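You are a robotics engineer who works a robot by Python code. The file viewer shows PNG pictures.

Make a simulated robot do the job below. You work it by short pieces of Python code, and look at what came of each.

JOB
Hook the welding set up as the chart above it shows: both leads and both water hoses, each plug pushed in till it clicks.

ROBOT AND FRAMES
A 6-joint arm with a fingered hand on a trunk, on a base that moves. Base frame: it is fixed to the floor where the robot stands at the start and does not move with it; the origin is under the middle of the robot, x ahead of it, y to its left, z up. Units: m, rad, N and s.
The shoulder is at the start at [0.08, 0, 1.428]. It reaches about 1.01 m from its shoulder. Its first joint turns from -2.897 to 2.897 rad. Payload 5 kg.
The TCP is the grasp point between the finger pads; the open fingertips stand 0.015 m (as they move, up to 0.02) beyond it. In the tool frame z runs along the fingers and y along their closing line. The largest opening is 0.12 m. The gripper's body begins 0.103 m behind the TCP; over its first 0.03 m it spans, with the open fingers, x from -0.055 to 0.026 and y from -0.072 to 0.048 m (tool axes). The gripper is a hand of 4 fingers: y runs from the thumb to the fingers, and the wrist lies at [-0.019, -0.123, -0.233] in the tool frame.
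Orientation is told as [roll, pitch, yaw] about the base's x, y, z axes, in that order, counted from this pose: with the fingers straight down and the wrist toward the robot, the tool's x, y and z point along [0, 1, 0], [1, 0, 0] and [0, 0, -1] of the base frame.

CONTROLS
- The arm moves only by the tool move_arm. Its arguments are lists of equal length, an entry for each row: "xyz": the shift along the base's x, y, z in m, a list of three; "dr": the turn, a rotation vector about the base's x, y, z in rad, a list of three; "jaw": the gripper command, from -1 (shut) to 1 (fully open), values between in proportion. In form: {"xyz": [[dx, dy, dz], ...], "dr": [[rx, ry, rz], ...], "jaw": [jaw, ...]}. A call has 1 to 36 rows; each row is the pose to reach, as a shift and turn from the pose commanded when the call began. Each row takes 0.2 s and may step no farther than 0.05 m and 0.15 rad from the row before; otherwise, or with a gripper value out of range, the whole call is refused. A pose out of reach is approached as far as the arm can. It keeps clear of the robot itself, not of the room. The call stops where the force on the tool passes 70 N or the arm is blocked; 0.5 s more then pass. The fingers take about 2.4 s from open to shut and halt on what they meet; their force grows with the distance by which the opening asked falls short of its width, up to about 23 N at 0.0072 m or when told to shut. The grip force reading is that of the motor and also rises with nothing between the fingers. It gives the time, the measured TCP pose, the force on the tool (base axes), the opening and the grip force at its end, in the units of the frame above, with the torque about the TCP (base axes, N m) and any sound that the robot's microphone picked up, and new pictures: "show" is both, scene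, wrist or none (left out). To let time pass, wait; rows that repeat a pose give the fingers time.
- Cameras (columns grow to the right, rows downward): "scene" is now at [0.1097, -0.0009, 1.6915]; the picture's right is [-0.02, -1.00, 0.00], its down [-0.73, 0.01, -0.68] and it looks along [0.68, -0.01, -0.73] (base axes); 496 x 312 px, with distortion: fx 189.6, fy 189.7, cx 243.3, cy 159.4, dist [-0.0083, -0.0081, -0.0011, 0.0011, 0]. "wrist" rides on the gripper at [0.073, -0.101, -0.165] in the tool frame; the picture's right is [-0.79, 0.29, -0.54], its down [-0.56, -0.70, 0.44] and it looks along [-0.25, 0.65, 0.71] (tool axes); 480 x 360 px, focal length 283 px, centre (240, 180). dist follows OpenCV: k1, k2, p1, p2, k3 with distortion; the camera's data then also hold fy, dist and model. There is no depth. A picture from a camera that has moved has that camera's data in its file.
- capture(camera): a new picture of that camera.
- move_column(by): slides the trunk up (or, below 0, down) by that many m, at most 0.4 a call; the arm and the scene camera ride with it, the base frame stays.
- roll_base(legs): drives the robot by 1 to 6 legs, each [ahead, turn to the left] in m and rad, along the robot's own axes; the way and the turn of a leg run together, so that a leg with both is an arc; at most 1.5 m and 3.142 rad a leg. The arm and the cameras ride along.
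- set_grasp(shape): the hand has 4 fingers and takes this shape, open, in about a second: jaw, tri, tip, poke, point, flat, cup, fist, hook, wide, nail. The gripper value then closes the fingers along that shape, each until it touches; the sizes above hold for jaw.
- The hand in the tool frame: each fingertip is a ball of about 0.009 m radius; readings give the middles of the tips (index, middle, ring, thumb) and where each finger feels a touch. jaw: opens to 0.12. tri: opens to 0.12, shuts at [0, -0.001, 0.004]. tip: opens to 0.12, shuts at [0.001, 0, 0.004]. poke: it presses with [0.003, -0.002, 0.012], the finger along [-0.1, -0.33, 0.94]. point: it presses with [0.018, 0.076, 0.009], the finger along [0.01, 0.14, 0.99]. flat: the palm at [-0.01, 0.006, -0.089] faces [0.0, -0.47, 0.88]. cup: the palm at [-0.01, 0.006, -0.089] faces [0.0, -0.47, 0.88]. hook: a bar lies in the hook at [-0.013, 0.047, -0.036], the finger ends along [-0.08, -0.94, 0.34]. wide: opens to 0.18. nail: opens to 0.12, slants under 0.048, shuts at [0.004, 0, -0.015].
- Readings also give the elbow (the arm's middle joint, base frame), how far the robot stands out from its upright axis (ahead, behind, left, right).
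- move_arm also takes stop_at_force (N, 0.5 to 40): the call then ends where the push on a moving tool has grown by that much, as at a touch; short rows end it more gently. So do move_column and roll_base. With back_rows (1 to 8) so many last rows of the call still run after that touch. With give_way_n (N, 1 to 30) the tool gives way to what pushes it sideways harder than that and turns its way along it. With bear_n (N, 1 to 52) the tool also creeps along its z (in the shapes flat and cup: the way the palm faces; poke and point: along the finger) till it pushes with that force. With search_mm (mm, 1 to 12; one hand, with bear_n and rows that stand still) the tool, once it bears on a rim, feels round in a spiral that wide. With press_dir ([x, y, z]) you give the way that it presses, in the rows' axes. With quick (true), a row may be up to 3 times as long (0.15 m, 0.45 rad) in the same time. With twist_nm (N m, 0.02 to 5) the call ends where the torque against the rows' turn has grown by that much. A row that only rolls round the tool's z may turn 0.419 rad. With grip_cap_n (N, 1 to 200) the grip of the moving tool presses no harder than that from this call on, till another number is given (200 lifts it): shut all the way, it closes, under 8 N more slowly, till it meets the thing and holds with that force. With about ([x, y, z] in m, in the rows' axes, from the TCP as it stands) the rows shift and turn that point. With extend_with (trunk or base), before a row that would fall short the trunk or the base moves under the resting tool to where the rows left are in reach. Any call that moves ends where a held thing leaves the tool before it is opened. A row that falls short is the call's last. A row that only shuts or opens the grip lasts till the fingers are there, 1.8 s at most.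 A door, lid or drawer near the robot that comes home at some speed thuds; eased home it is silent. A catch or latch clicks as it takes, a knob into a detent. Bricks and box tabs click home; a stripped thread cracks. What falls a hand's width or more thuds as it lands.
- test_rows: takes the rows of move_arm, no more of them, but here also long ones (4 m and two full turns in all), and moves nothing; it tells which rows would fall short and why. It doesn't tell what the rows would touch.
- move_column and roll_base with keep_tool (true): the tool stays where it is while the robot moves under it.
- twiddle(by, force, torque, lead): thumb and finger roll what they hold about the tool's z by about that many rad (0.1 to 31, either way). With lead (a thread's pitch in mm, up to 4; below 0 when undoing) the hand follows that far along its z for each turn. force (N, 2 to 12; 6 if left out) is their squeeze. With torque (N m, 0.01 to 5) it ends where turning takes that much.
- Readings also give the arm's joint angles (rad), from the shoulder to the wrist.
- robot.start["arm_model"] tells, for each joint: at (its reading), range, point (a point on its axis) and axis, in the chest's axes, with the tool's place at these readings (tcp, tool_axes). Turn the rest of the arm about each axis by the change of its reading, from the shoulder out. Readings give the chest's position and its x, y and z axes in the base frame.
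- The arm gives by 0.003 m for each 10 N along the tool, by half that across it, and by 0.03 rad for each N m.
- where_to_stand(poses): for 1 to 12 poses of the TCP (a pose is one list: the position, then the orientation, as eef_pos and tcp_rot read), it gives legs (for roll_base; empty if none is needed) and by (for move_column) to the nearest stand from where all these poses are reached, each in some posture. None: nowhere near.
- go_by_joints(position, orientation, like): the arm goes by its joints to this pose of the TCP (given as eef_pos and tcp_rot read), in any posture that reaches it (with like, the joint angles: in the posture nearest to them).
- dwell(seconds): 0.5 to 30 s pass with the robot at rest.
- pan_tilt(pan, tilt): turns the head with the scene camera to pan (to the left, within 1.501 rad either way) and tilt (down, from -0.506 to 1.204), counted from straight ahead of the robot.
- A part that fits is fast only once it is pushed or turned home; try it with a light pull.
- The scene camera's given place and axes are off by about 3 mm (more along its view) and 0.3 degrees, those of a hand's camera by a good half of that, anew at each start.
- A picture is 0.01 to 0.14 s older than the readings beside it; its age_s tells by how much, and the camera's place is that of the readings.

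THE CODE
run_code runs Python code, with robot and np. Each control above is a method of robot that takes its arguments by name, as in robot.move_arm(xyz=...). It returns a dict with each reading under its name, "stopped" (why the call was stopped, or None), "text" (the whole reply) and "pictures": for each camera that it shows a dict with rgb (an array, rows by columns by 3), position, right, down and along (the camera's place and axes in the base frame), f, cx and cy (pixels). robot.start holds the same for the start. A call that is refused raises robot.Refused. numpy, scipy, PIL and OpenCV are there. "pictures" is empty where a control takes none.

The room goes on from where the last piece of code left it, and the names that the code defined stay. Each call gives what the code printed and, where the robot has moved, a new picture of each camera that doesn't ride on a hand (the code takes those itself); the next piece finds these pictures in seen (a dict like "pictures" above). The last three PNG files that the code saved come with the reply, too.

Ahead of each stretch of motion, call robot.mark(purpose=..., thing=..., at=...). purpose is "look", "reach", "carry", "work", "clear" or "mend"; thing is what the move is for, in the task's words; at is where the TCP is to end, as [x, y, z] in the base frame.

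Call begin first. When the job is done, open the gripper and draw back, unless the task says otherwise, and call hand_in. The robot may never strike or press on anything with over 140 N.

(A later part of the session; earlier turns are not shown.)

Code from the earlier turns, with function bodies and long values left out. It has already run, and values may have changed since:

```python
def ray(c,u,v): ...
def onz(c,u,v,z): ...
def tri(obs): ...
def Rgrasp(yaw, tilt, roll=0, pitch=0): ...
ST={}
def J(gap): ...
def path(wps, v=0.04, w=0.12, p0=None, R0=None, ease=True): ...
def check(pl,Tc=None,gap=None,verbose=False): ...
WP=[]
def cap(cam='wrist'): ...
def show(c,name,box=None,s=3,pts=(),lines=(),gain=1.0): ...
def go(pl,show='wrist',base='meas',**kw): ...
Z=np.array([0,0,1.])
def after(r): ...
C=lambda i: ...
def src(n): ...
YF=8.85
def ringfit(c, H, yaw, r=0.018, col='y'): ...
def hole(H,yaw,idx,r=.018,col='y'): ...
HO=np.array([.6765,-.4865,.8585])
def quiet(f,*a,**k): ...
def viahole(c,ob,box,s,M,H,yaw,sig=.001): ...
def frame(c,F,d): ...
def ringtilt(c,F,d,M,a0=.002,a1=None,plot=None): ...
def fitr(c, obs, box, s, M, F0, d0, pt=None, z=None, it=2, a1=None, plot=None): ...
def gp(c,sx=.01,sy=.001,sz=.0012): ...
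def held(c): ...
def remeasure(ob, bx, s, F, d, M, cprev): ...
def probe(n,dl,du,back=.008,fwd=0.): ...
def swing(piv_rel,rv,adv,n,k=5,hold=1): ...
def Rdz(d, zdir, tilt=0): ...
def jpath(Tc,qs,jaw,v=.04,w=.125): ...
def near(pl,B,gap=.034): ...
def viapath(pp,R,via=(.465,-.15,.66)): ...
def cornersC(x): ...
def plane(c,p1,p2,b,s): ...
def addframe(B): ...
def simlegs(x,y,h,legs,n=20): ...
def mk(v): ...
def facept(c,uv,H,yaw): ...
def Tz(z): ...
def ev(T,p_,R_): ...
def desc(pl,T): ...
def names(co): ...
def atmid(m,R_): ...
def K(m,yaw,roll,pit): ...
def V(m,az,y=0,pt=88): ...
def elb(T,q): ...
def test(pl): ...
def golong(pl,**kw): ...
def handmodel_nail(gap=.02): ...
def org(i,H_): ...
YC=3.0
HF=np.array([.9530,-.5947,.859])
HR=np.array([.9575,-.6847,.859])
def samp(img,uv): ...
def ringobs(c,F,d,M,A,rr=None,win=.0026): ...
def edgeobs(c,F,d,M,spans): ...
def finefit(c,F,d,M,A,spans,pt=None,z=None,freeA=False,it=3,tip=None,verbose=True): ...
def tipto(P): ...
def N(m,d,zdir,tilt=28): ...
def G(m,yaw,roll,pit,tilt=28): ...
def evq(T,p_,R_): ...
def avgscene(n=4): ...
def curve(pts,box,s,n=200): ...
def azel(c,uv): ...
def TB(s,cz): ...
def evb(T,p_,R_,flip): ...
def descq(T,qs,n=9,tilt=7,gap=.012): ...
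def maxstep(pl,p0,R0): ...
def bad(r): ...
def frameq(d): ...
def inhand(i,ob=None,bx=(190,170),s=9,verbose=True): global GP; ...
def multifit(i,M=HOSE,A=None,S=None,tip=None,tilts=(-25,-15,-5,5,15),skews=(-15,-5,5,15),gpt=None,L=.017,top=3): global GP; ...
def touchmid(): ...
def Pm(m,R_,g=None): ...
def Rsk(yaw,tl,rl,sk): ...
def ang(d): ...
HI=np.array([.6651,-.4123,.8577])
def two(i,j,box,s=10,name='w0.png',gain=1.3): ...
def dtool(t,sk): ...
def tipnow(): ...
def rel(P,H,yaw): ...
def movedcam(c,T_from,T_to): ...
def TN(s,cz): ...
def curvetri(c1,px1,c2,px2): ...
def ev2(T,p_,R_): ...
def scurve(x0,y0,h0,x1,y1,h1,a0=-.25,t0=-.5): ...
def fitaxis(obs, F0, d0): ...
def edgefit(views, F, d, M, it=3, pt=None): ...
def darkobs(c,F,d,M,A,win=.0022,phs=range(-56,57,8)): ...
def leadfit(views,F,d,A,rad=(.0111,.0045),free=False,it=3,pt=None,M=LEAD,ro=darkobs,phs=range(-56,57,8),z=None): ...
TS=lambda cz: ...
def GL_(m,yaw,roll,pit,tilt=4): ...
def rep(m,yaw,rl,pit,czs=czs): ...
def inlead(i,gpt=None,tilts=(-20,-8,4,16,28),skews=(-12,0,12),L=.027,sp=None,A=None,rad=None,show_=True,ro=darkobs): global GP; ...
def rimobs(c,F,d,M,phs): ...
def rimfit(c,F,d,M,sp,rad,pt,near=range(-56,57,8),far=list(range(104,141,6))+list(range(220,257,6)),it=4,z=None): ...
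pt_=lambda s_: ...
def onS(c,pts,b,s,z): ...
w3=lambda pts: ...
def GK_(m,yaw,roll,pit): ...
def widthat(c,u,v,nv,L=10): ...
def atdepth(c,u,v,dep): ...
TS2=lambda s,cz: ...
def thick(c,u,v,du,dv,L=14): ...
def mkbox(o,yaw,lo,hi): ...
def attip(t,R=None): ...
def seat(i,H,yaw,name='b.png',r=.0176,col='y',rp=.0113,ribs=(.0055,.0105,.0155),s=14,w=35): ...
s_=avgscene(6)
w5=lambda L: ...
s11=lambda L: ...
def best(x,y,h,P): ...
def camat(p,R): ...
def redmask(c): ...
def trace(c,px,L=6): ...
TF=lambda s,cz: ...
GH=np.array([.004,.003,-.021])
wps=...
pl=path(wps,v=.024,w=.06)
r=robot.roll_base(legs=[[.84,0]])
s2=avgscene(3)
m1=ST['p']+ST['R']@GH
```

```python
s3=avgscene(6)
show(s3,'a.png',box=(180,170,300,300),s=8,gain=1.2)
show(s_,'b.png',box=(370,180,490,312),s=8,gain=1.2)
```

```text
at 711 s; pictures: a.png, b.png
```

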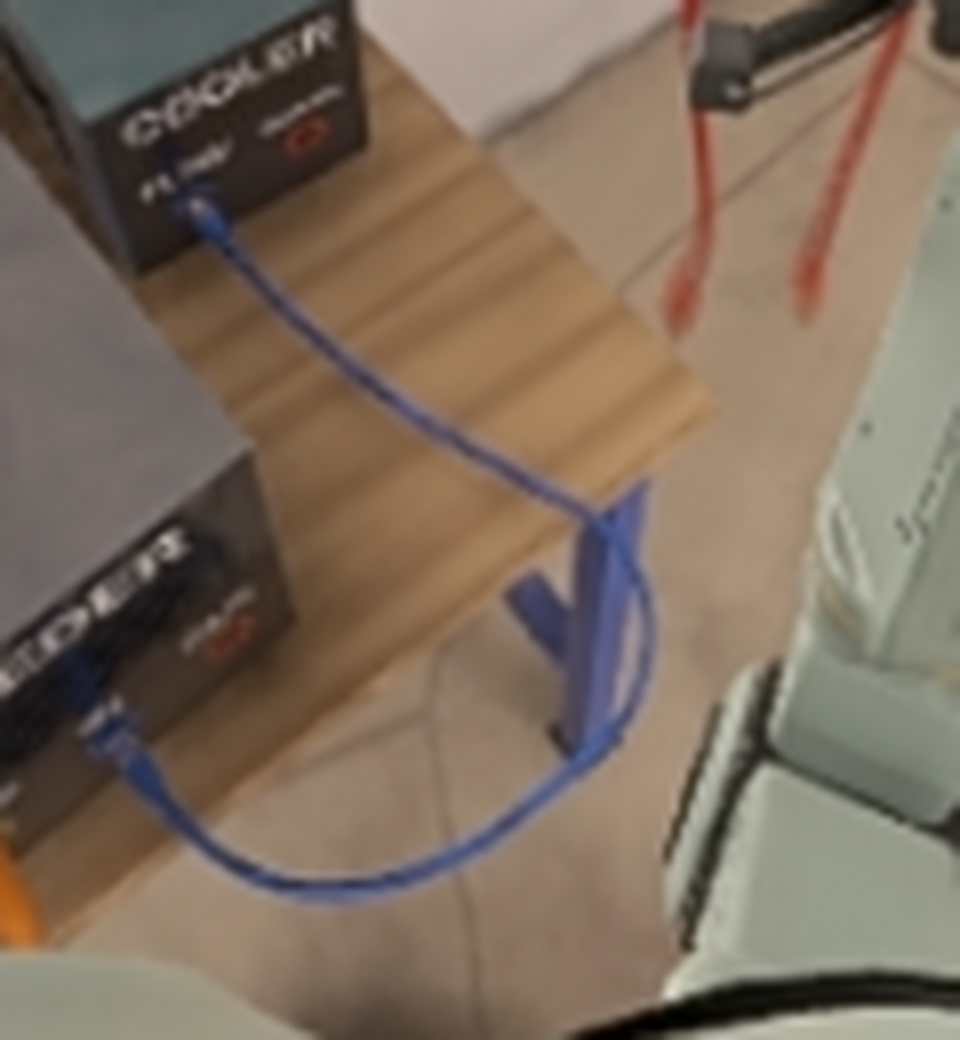

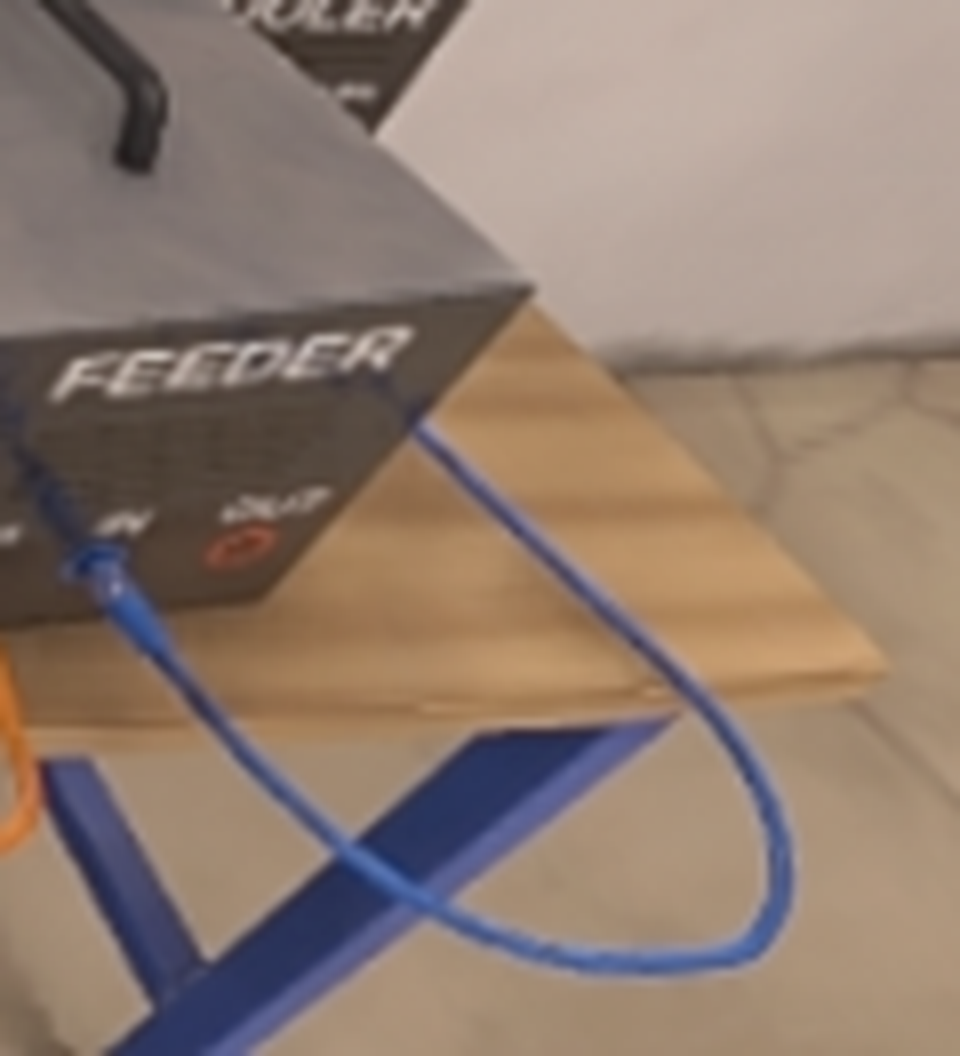

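```python
zz=lambda L,o,s:[(o[0]+(u+.5)/s-.5,o[1]+(v+.5)/s-.5) for u,v in L]
pa=zz([(330,350),(400,405),(470,452),(540,492),(595,522),(632,570),(650,630),(635,700),(580,762),(490,838),(400,882),(320,890),(240,868),(180,820)],(180,170),8)
pb=zz([(420,428),(480,490),(560,570),(640,640),(700,700),(755,775),(780,850),(775,915),(745,955),(680,965),(600,960),(510,940),(420,898),(340,848),(260,770),(190,690),(150,640)],(370,180),8)
BL=np.vstack([curvetri(s3,pa[:6],s_,pb[:7]),curvetri(s3,pa[6:9],s_,pb[5:11]),curvetri(s3,pa[9:],s_,pb[9:])])
print('corner',onz(s3,*zz([(715,403)],(180,170),8)[0],.8),'right edge',onz(s3,*zz([(372,28)],(180,170),8)[0],.8),'cooler FR',onz(s3,*zz([(368,150)],(180,170),8)[0],.8),'feeder FR',onz(s3,*zz([(298,625)],(180,170),8)[0],.8))
m1=ST['p']+ST['R']@GH;n=np.cross(Z,ST['R'][:,0]);n[2]=0;n/=np.linalg.norm(n)
for u,v in zz([(678,335),(695,265),(805,322),(820,250)],(180,170),8):
    o,d=ray(s3,u,v);P=o+d*((m1-o)@n)/(d@n);print(P.round(3),(P-m1).round(3),(d@n).round(2))
```

```text
[ 0.775 -0.626  0.861] [0.0269, 0.0269]
[ 0.758 -0.645  0.837] [0.0002, 0.0002]
[ 0.711 -0.669  0.824] [0.0002, 0.0002]
[ 0.668 -0.694  0.813] [0.0002, 0.0002]
[ 0.637 -0.714  0.802] [0.0002, 0.0002]
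[ 0.601 -0.717  0.799] [0.0, 0.0]
[ 0.568 -0.706  0.792] [0.0001, 0.0001]
[ 0.539 -0.672  0.804] [0.0, 0.0]
[ 0.518 -0.615  0.861] [0.0, 0.0]
[ 0.525 -0.562  0.806] [0.0001, 0.0001]
[ 0.53  -0.508  0.829] [0.0001, 0.0001]
[ 0.547 -0.471  0.839] [0.0002, 0.0002]
[ 0.576 -0.441  0.854] [0.0001, 0.0001]
[ 0.611 -0.425  0.86 ] [0.0, 0.0]
corner [ 0.6585 -0.8293  0.8   ] right edge [ 1.0703 -0.8026  0.8   ] cooler FR [ 0.9665 -0.7389  0.8   ] feeder FR [ 0.6863 -0.5282  0.8   ]
[ 0.658 -0.784  0.937] [ 0.005  0.01  -0.388] -0.46
[ 0.657 -0.787  1.015] [ 0.004  0.007 -0.31 ] -0.5
[ 0.623 -0.853  0.936] [-0.03  -0.058 -0.389] -0.46
[ 0.625 -0.85   1.017] [-0.028 -0.056 -0.308] -0.49
at 711 s; pictures: none, as the robot has not moved
```

```python
wps=[(*Pm((.78,-.745,1.31),Rgrasp(78,2,-28),GH),-1),(*Pm((.875,-.715,1.27),Rgrasp(90,2,-28),GH),-1),(*Pm((.905,-.71,1.215),Rgrasp(94,2,-28),GH),-1)]
pl=path(wps,v=.016,w=.05);check(pl)
lay=[((.89,-.71,1.185),-28),((.83,-.712,1.15),-27),((.75,-.715,1.105),-26),((.67,-.72,1.04),-24),((.59,-.725,.96),-22),((.53,-.73,.885),-20),((.505,-.732,.84),-18)]
print([float(round(ev2(ST['Tc'],*Pm(m,Rgrasp(94,2,rl),GH)),2)) for m,rl in lay])
if test(pl):
    robot.mark(purpose='carry',thing='red hose, to the table before the cooler',at=[.505,-.732,.83])
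    r=go(pl,show='none');s4=avgscene(2);m1=ST['p']+ST['R']@GH;show(s4,'b.png',box=(170,120,330,280),s=6,gain=1.2,pts=[[m1[0],m1[1],z] for z in (m1[2],.825,.8)])
```

```text
rows 21 joint margin 0.09 at 0 clear (0.186, 'fore', 'feed') at 20 max dq 0.05 end q [-0.71  0.5   0.    1.78  0.67 -1.33 -0.51]
[0.71, 0.67, 0.57, 0.58, 0.43, 0.35, 0.4]
every row is in reach
{'stopped': None, 'time': 719.4, 'eef_pos': [0.9149, -0.7114, 1.1953], 'force': [-0.1, -0.2, -1.8], 'torque': [0.03, 0.02, 0.0], 'finger_gap': 0.0049, 'grasp_force': 23.0, "joints allow a turn about the tool's z of": [2.094, -1.571]}
tips [0.0072, 0.0135, -0.0155] [0.0033, -0.0074, -0.017] q [-0.716, 0.499, 0.0, 1.784, 0.665, -1.332, -0.513]
err [0.0024 0.0013 0.0004] [-0.3514  0.0144  0.0542]
at 720 s; pictures: scene, b.png
```

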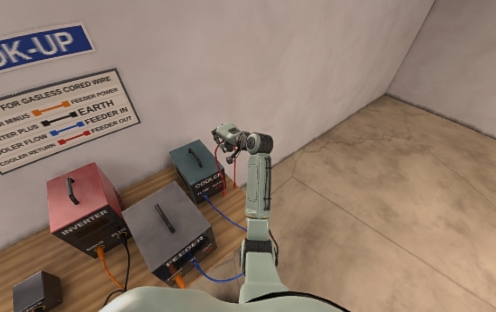

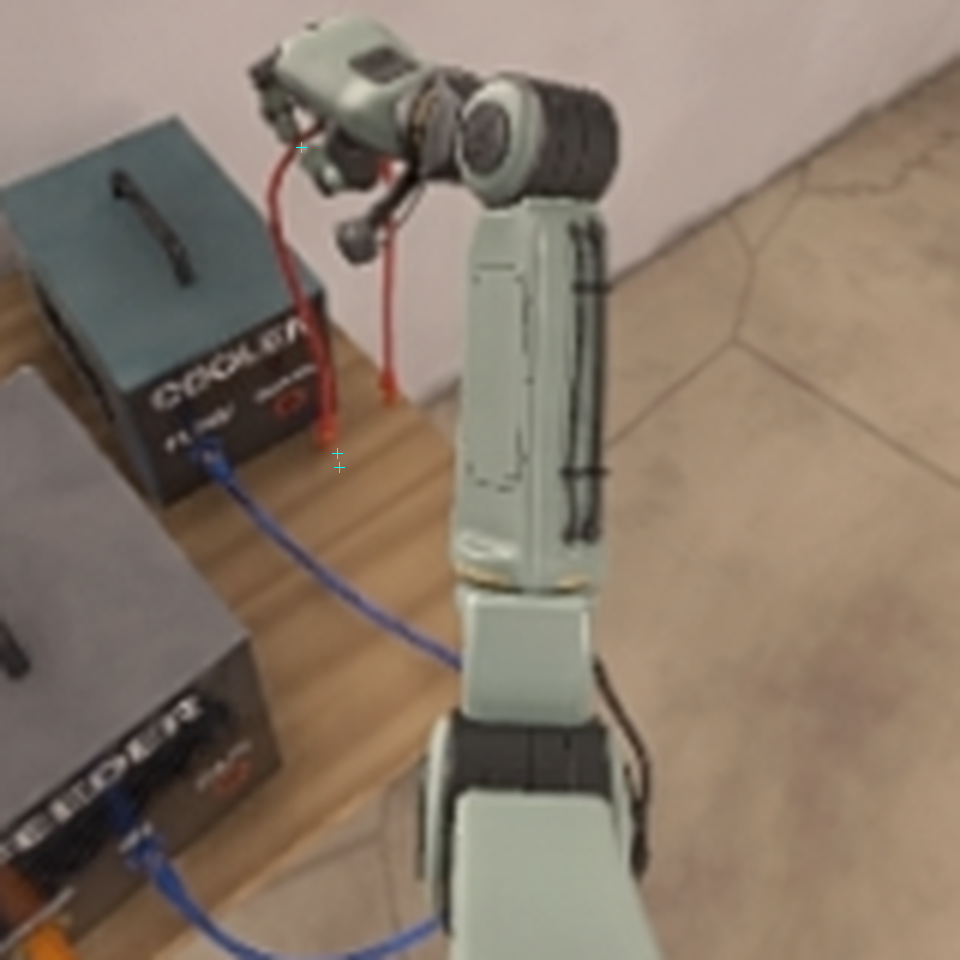

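```python
s4=avgscene(6);m1=ST['p']+ST['R']@GH;print(m1)
show(s4,'b.png',box=(195,165,255,215),s=16,gain=1.2,lines=[[[.6585,-.8293,.8],[1.0703,-.8026,.8]]])
for u,v in zz([(325,450),(391,405)],(170,120),6):
    o,d=ray(s4,u,v)
    for x in (.895,.91,.925): P=o+d*(x-o[0])/d[0];print(P.round(3),np.linalg.norm(P-m1).round(3))
```

```text
[ 0.9074 -0.7085  1.2153]
[ 0.895 -0.691  0.861] 0.355
[ 0.91  -0.697  0.837] 0.378
[ 0.925 -0.704  0.813] 0.403
[ 0.895 -0.764  0.876] 0.344
[ 0.91  -0.772  0.853] 0.368
[ 0.925 -0.781  0.829] 0.394
at 721 s; pictures: b.png
```

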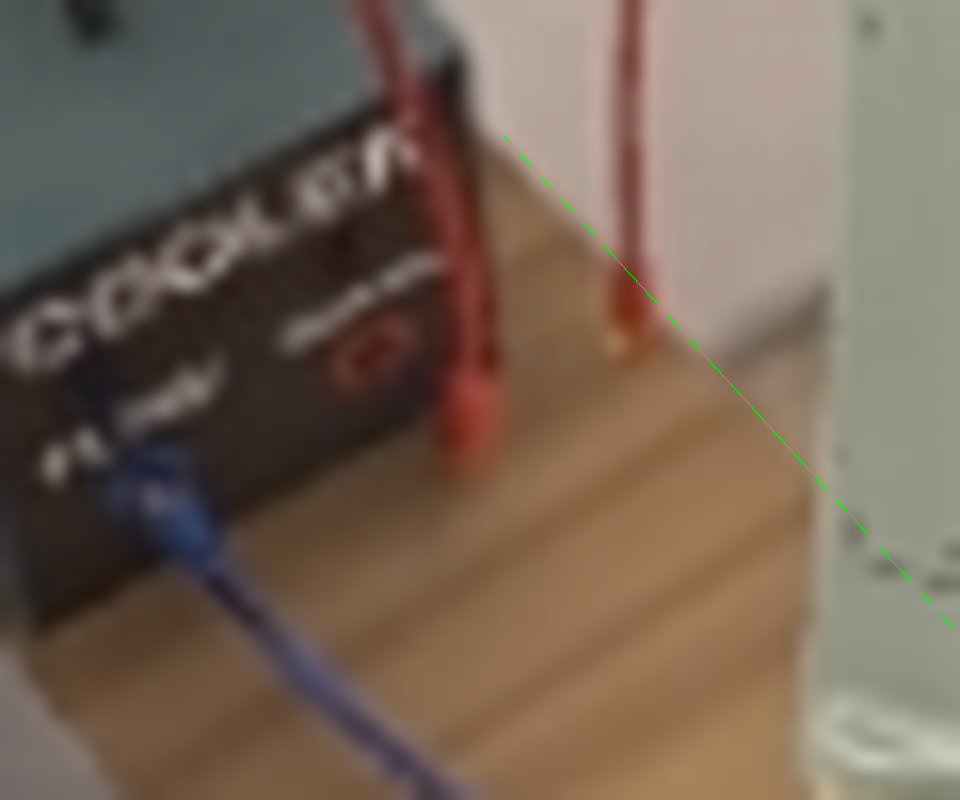

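```python
lay=[((.897,-.697,1.19),-28),((.865,-.693,1.168),-28),((.81,-.694,1.135),-27),((.745,-.697,1.095),-26)]
pl=path([(*Pm(m,Rgrasp(94,2,rl),GH),-1) for m,rl in lay],v=.014,w=.05);check(pl)
r=go(pl,show='none',base='cmd',grip_cap_n=12);s4=avgscene(3);m1=ST['p']+ST['R']@GH;show(s4,'b.png',box=(180,140,320,280),s=7,gain=1.2)
c=cap('wrist');show(C(len(WP)-1),'w.png',s=2,gain=1.3)
```

```text
rows 17 joint margin 0.54 at 16 clear (0.164, 'thumb', 'feed') at 16 max dq 0.03 end q [-0.5   0.09  0.    2.02  0.83 -1.35 -0.75]
{'stopped': None, 'time': 724.3, 'eef_pos': [0.7541, -0.699, 1.0753], 'force': [-0.2, 1.0, -0.2], 'torque': [-0.01, 0.0, 0.02], 'finger_gap': 0.0048, 'grasp_force': 5.5, "joints allow a turn about the tool's z of": [2.094, -1.222]}
tips [0.0047, 0.0138, -0.0151] [0.0025, -0.0093, -0.0167] q [-0.503, 0.094, 0.0, 2.019, 0.834, -1.354, -0.749]
err [0.0023 0.0008 0.0006] [ 0.2231 -0.1689  0.1712]
WP 193
at 724 s; pictures: scene, b.png, w.png
```

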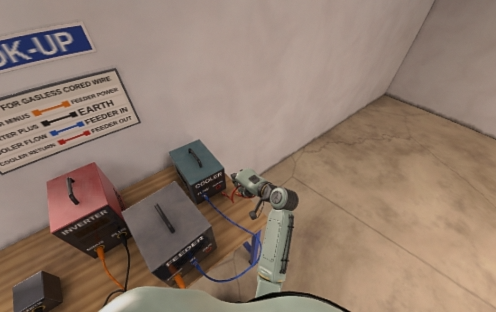

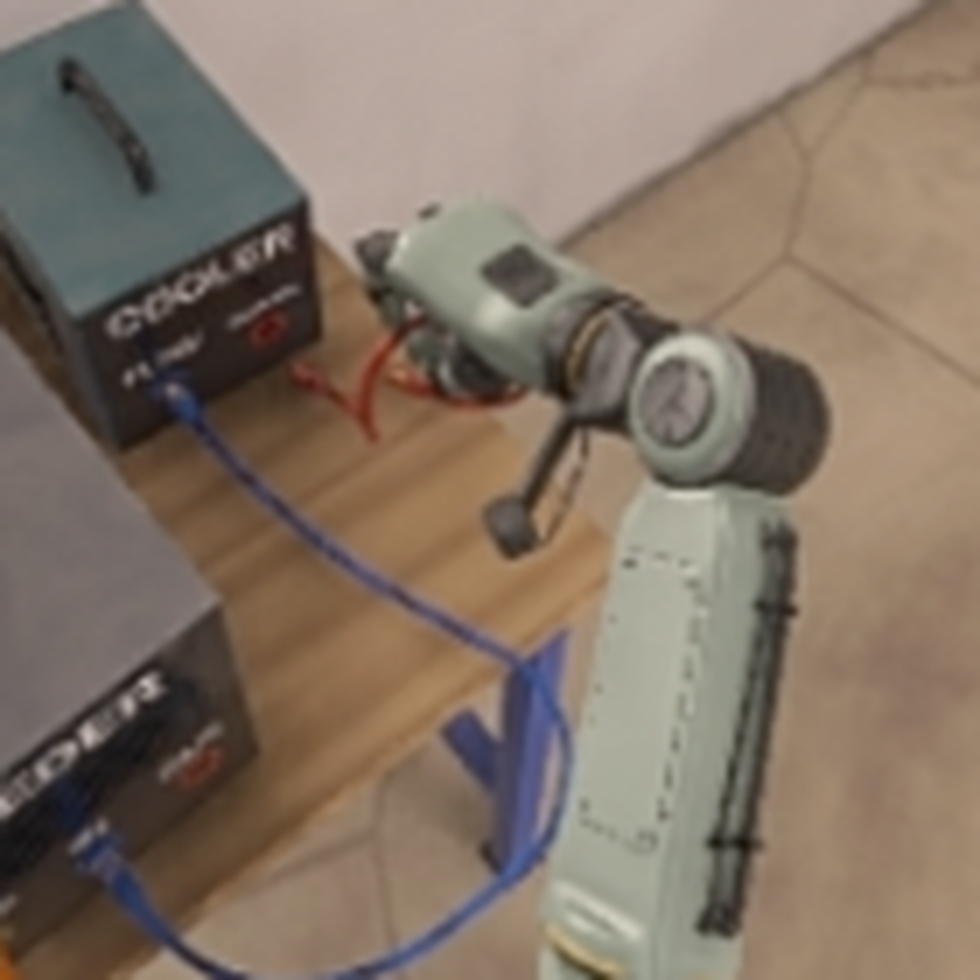

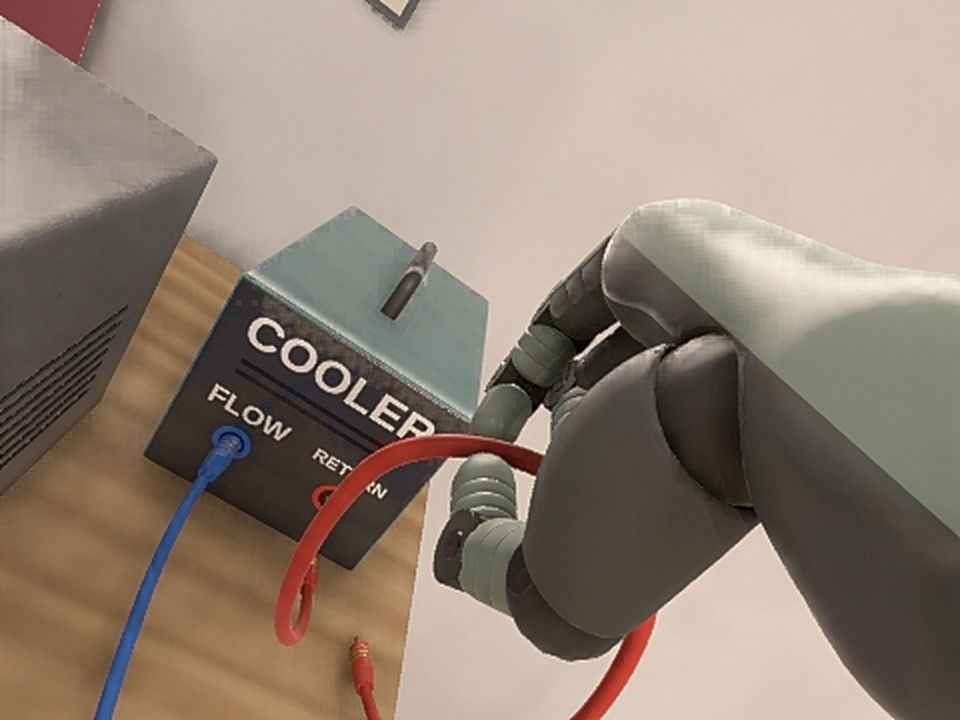

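```python
c=C(193)
for nm,(u,v) in {'L tip':(313,557),'L tail':(307,590),'R tip':(357,636),'R front':(358,646),'R tail':(365,688)}.items(): print(nm,onz(c,u/2,v/2,.808).round(3))
print('edge',onz(c,395/2,715/2,.8),onz(c,428/2,485/2,.8))
print(tri([(c,635/2,660/2),(s4,*zz([(520,392)],(180,140),7)[0])]))
print(tri([(c,290/2,637/2),(s4,*zz([(372,437)],(180,140),7)[0])]))
```

```text
L tip [ 0.945 -0.702  0.808]
L tail [ 0.914 -0.71   0.808]
R tip [ 0.901 -0.761  0.808]
R front [ 0.894 -0.765  0.808]
R tail [ 0.867 -0.78   0.808]
edge [ 0.8661 -0.8122  0.8   ] [ 1.1321 -0.785   0.8   ]
(array([ 0.6657, -0.7184,  1.1182]), [0.0006, 0.0006])
(array([ 0.8132, -0.7001,  0.8857]), [0.0006, 0.0006])
at 724 s; pictures: none, as the robot has not moved
```

```python
lay=[((.67,-.69,1.04),-26),((.59,-.688,.965),-26),((.545,-.69,.91),-25)]
pl=path([(*Pm(m,Rgrasp(94,2,rl),GH),-1) for m,rl in lay],v=.018,w=.05);check(pl);print([float(round(ev2(ST['Tc'],a,b),2)) for a,b,_ in pl])
if test(pl):
    r=go(pl,show='none',base='cmd');s4=avgscene(3);m1=ST['p']+ST['R']@GH;show(s4,'b.png',box=(180,160,320,300),s=7,gain=1.2)
    c=cap('wrist');show(C(len(WP)-1),'w.png',s=2,gain=1.3)
```

```text
rows 17 joint margin 0.52 at 4 clear (0.141, 'knuck', 'table') at 16 max dq 0.05 end q [ 0.02 -0.23  0.    1.81  1.08 -1.48 -1.47]
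[0.54, 0.53, 0.52, 0.52, 0.52, 0.52, 0.47, 0.37, 0.28, 0.2, 0.13, 0.07, 0.02, -0.01, -0.03, -0.04, -0.04]
every row is in reach
{'stopped': None, 'time': 728.2, 'eef_pos': [0.5522, -0.6929, 0.8914], 'force': [-0.5, 0.3, -0.6], 'torque': [0.01, 0.01, -0.01], 'finger_gap': 0.0048, 'grasp_force': 5.0, "joints allow a turn about the tool's z of": [0.175, -1.047]}
tips [0.0047, 0.0138, -0.0151] [0.0025, -0.0093, -0.0167] q [0.016, -0.227, 0.0, 1.812, 1.077, -1.478, -1.47]
err [ 0.0008 -0.0001  0.0018] [0.0512 0.0802 0.209 ]
WP 194
at 728 s; pictures: scene, b.png, w.png
```

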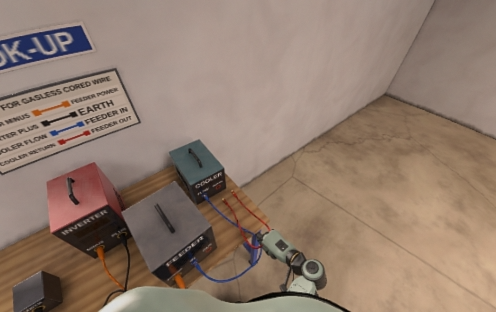

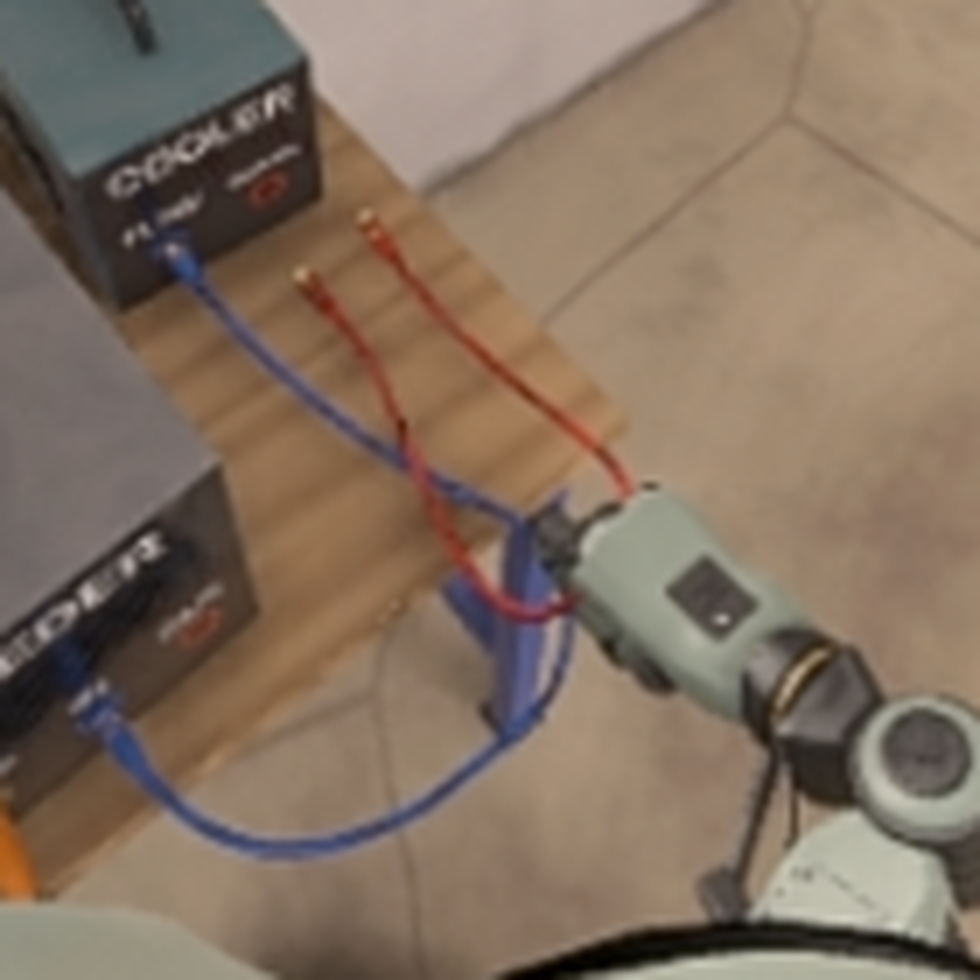

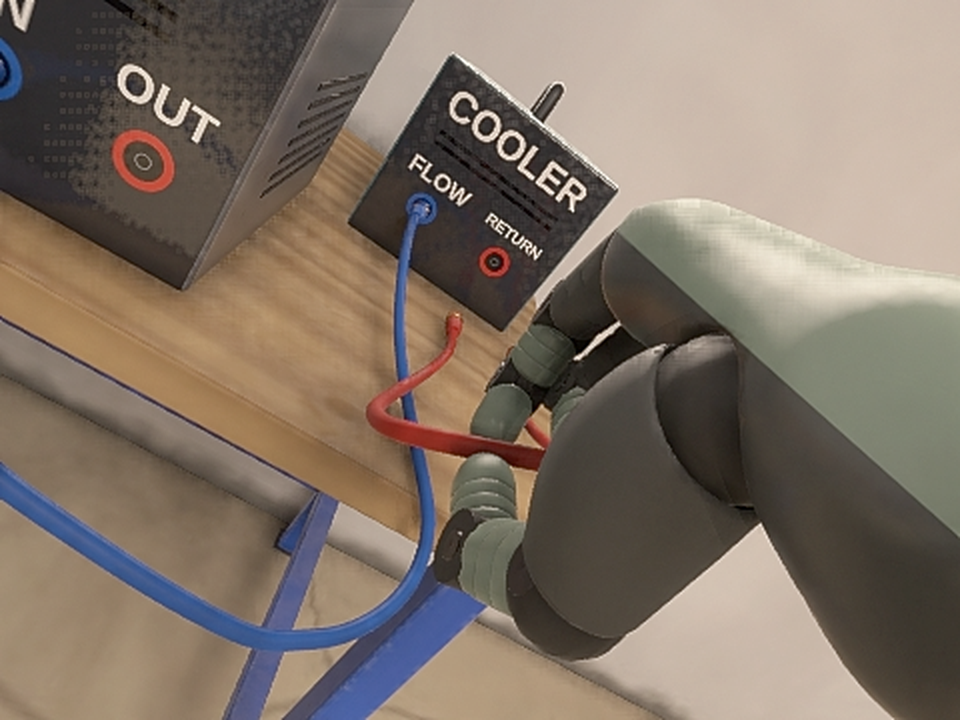

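```python
pl=path([(*Pm((.532,-.692,.842),Rgrasp(94,2,-12),GH),-1)],v=.016,w=.05);check(pl);print([float(round(ev2(ST['Tc'],a,b),2)) for a,b,_ in pl])
if test(pl):
    r=go(pl,show='none',base='cmd',stop_at_force=None) if 0 else go(pl,show='none',base='cmd')
    s4=avgscene(3);show(s4,'b.png',box=(180,160,320,300),s=7,gain=1.2)
    c=cap('wrist');show(C(len(WP)-1),'w.png',s=2,gain=1.3)
```

```text
rows 7 joint margin 0.53 at 0 clear (0.09, 'knuck', 'table') at 6 max dq 0.04 end q [-0.06 -0.2   0.    1.71  0.85 -1.39 -1.45]
[-0.02, -0.01, -0.0, 0.01, 0.03, 0.04, 0.05]
every row is in reach
{'stopped': None, 'time': 730.1, 'eef_pos': [0.5345, -0.6957, 0.8213], 'force': [0.3, -0.8, -0.6], 'torque': [0.01, -0.01, -0.03], 'finger_gap': 0.005, 'grasp_force': 5.1, "joints allow a turn about the tool's z of": [0.175, -1.222]}
tips [0.0045, 0.015, -0.015] [0.0025, -0.0093, -0.0167] q [-0.066, -0.204, 0.0, 1.716, 0.85, -1.391, -1.443]
err [ 0.0008 -0.0005  0.0006] [0.0513 0.1437 0.081 ]
WP 195
at 730 s; pictures: scene, b.png, w.png
```

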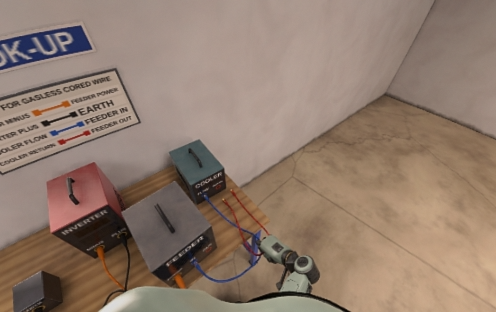

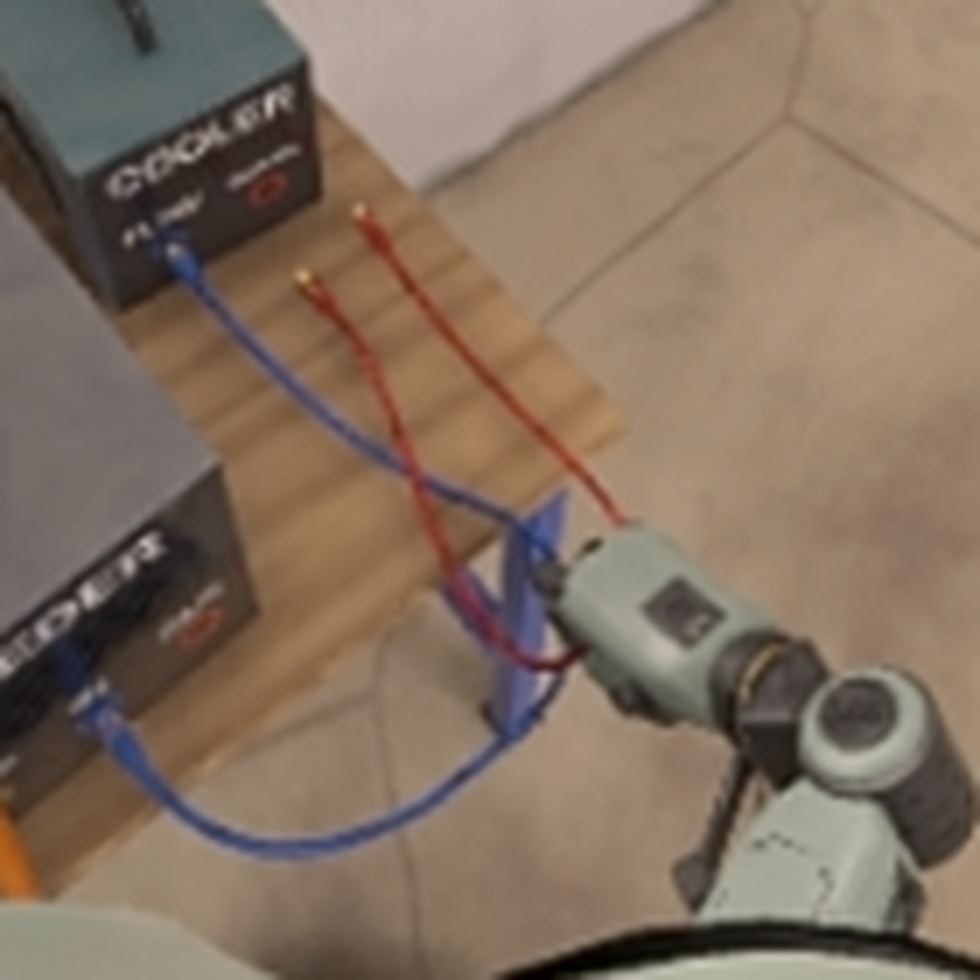

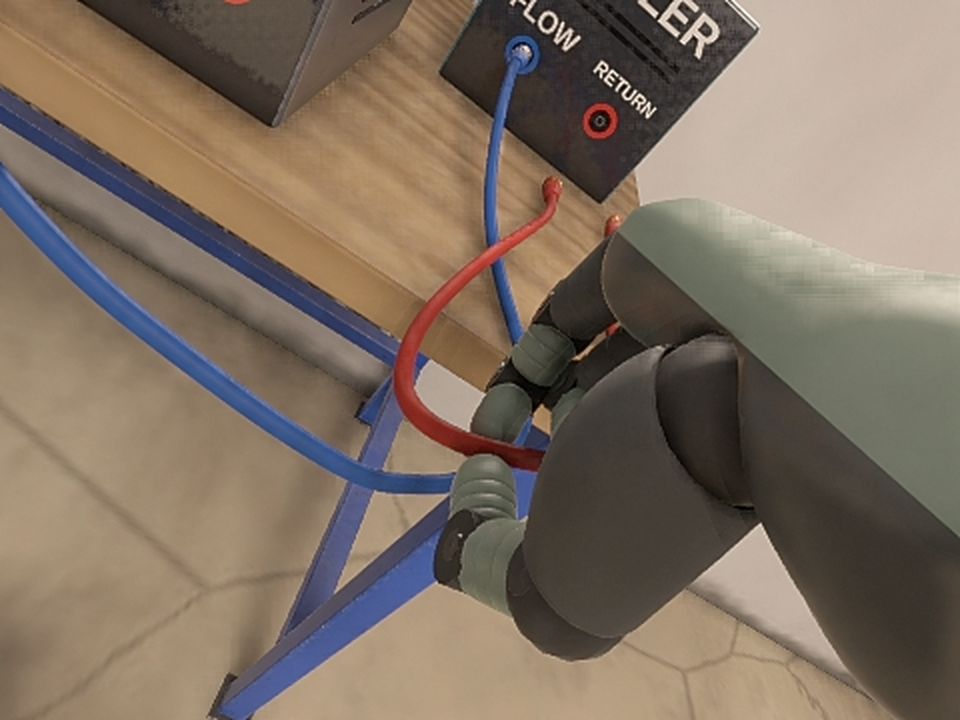

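```python
p0=ST['p'].copy();R0=ST['R'].copy();m0=p0+R0@GH
rest=path([(*Pm(m0+[-.004,0,.04],R0,GH),J(.028)),(*Pm((.58,-.695,.95),Rgrasp(78,5,-8),GH),J(.028)),(*Pm((.72,-.70,.985),Rgrasp(40,10,0),GH),J(.028))],v=.035,w=.11)
pl=[(p0,R0,J(.028))]*2+[(a,b,J(.028)) for a,b,_ in rest];check(pl,gap=.028);print([float(round(ev2(ST['Tc'],a,b),2)) for a,b,_ in pl])
if test(pl):
    robot.mark(purpose='clear',thing='red hose',at=list(map(float,pl[-1][0])))
    r=go(pl,show='none',grip_cap_n=200)
    s4=avgscene(3);show(s4,'b.png',box=(180,160,320,300),s=7,gain=1.2)
    c=cap('wrist');show(C(len(WP)-1),'w.png',s=2.5,gain=1.3)
```

```text
rows 14 joint margin 0.45 at 8 clear (0.09, 'knuck', 'table') at 0 max dq 0.22 end q [-0.8  -0.    0.    2.01 -0.06 -1.34  0.38]
[0.07, 0.07, 0.04, 0.01, -0.07, -0.05, 0.0, 0.07, 0.16, 0.29, 0.43, 0.5, 0.54, 0.56]
every row is in reach
{'stopped': None, 'time': 734.5, 'eef_pos': [0.7173, -0.698, 0.9636], 'force': [-0.3, 0.6, -0.2], 'torque': [-0.02, -0.01, -0.01], 'finger_gap': 0.0286, 'grasp_force': 0.1, "joints allow a turn about the tool's z of": [1.222, -2.094]}
tips [0.0044, 0.024, -0.015] [0.0035, -0.0239, -0.017] q [-0.796, -0.007, 0.0, 2.012, -0.063, -1.34, 0.379]
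err [-0.0005 -0.0001 -0.    ] [-0.0335 -0.1381  0.2101]
WP 196
at 735 s; pictures: scene, b.png, w.png
```

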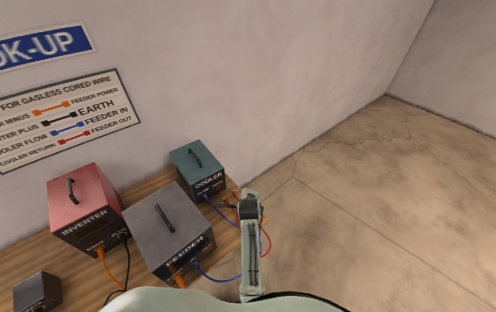

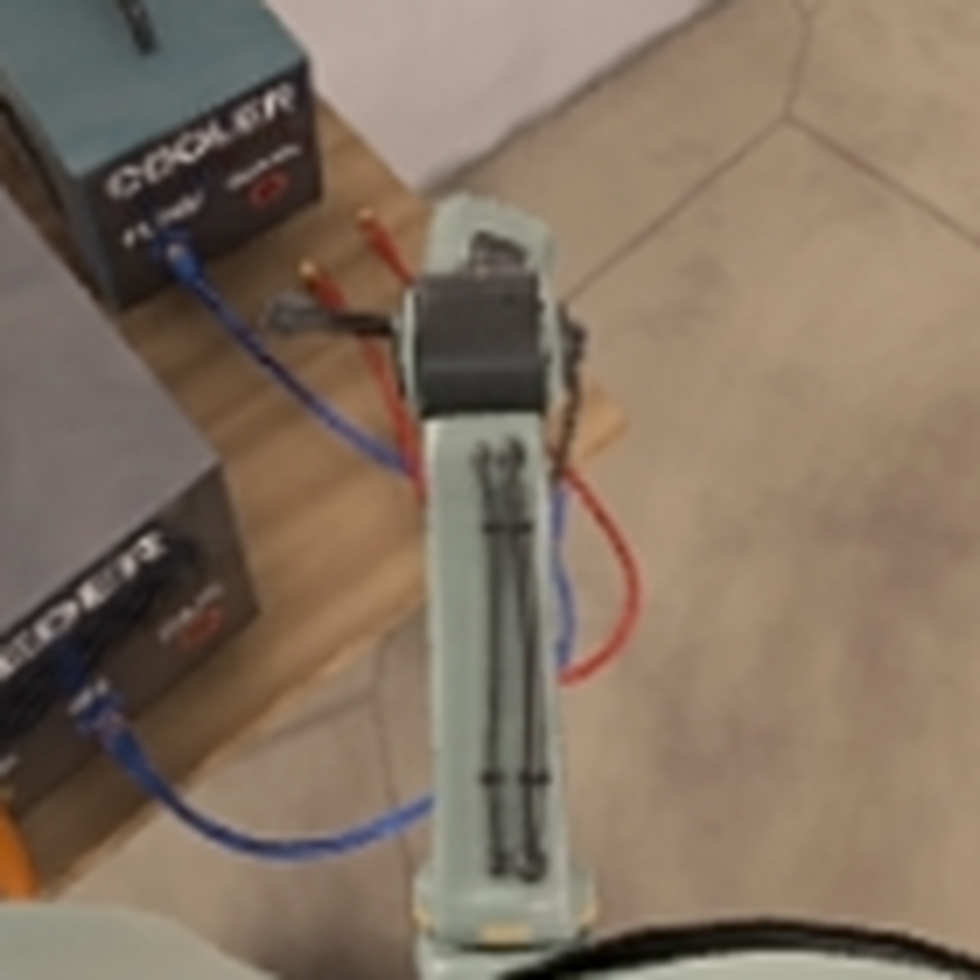

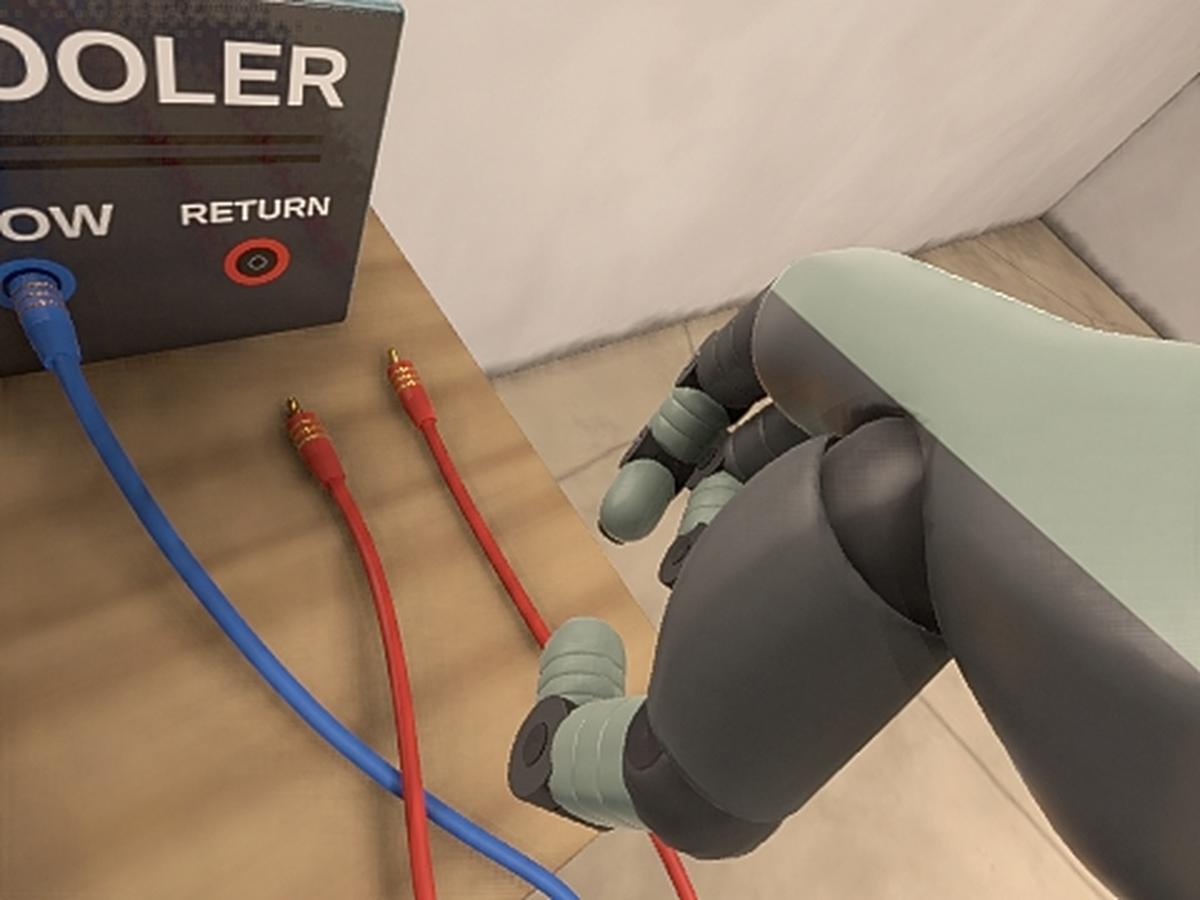

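```python
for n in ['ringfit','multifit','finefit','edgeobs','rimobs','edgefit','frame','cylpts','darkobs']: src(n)
print(HF,HR,HO,HI)
HRn=hole(HR,YC,[116,194,195,196],r=.0125,col='r')
print(ringfit(C(194),HO,YF,.0125,'r'))
show(C(196),'a.png',box=(95,125,195,215),s=10,gain=1.3)
```

```text
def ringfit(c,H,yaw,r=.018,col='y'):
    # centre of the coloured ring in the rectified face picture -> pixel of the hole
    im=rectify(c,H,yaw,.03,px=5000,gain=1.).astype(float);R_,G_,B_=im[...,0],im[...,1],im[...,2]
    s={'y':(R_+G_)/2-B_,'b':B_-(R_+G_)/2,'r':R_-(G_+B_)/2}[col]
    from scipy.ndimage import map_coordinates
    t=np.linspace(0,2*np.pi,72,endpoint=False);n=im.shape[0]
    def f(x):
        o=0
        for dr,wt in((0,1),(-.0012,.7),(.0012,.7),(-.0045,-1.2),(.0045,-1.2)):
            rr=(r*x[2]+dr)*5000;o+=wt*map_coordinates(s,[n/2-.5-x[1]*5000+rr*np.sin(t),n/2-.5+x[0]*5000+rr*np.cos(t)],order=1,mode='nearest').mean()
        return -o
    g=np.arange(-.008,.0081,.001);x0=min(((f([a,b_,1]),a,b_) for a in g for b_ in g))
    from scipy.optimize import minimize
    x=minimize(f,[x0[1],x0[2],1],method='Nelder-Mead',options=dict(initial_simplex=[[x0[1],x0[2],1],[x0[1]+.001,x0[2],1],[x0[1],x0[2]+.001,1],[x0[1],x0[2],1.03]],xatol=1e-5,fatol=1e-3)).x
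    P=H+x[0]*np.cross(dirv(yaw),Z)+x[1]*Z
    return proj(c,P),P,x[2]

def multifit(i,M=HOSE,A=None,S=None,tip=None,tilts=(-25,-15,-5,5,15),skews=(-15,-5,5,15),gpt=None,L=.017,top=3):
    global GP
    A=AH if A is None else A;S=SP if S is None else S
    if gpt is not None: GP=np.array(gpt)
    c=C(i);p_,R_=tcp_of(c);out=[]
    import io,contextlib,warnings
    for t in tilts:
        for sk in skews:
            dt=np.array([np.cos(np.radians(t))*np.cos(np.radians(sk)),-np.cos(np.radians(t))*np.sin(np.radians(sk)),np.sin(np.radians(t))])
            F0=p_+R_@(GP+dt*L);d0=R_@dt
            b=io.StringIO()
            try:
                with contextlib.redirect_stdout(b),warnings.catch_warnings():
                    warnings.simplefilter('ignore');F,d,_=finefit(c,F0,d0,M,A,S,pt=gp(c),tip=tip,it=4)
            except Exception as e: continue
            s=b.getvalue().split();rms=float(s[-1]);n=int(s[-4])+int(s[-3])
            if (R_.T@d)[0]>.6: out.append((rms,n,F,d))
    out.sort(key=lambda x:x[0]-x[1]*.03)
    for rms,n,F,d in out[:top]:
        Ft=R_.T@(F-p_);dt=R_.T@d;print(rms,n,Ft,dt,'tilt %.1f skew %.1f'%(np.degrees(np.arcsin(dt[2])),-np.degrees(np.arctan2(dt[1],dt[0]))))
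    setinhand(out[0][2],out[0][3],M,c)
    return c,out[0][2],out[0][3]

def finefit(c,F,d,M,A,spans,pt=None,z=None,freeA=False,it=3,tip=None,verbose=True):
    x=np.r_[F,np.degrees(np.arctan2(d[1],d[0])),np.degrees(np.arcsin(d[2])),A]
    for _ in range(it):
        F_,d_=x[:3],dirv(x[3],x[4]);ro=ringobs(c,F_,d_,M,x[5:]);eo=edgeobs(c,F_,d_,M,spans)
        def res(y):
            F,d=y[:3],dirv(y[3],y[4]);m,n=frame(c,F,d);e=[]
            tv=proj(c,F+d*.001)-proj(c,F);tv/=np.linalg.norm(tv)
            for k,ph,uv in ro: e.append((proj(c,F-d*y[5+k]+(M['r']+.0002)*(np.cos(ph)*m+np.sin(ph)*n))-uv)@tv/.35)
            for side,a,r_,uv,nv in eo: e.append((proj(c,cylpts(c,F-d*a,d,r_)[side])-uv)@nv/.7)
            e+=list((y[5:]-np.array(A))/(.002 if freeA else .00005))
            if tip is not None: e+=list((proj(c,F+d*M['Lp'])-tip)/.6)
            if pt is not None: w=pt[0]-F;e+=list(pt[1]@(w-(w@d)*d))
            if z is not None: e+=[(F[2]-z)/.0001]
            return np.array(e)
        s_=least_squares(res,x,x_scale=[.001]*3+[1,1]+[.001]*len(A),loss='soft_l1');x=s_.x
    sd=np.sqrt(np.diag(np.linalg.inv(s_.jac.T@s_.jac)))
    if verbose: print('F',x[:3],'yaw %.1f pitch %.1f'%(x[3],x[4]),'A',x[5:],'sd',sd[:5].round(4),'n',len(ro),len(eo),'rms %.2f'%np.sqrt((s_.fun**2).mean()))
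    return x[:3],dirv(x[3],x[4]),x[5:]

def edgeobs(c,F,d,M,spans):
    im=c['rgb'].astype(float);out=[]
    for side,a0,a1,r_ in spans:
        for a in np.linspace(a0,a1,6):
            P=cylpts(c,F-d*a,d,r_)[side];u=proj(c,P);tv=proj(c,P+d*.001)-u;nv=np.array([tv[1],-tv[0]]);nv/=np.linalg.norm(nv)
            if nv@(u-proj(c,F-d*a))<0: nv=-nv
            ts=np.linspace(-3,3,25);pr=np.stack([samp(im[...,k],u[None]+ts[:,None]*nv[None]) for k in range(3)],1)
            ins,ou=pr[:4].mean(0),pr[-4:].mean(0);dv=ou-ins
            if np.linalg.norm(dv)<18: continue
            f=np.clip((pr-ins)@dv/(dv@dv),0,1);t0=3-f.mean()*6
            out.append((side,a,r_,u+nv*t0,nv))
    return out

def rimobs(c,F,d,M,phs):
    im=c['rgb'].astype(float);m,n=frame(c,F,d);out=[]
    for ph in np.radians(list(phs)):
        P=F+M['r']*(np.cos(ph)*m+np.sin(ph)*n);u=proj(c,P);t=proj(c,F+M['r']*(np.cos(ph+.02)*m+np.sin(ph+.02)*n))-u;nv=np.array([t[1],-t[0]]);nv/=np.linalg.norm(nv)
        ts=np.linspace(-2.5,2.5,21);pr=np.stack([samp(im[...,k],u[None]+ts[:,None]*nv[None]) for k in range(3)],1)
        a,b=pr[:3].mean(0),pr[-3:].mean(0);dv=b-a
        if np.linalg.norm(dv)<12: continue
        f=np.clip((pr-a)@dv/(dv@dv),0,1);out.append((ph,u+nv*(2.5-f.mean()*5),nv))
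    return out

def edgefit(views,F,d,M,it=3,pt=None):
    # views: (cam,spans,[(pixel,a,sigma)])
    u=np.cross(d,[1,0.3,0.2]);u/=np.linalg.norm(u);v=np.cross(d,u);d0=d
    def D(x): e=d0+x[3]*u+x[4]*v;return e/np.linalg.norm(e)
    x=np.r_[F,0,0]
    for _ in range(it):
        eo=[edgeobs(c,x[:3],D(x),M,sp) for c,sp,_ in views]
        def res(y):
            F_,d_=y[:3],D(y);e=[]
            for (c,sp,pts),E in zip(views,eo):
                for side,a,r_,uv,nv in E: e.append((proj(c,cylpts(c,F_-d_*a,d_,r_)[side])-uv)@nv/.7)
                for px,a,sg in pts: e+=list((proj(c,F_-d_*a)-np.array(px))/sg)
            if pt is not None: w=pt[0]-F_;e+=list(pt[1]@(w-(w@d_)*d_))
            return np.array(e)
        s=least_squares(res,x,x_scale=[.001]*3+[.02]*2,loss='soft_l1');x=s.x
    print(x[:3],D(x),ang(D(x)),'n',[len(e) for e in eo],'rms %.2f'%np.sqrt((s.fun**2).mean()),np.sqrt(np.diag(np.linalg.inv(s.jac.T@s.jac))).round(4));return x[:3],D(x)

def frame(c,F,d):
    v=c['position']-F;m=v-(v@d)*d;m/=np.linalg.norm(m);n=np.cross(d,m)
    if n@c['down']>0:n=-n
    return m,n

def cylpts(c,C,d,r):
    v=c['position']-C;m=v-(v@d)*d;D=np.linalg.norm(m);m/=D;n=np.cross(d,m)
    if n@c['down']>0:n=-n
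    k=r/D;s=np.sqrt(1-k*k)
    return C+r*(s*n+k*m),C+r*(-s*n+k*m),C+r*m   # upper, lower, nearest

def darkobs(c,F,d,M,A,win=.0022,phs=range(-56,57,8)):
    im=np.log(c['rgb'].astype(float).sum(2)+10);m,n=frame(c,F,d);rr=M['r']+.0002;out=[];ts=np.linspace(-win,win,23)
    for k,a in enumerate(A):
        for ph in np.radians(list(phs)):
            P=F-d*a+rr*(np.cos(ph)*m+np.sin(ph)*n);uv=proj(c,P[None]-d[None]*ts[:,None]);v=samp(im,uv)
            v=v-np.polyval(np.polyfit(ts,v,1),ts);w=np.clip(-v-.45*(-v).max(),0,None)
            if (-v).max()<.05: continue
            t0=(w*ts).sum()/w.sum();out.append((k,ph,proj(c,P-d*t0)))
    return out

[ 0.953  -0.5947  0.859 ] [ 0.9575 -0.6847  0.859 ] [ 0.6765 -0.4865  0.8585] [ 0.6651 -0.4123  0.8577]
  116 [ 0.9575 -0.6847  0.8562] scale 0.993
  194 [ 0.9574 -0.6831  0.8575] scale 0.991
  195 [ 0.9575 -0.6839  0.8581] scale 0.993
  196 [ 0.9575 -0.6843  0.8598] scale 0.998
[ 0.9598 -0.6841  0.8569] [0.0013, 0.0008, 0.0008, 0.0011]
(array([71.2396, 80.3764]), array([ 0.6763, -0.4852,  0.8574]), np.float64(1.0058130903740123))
at 735 s; pictures: a.png
```

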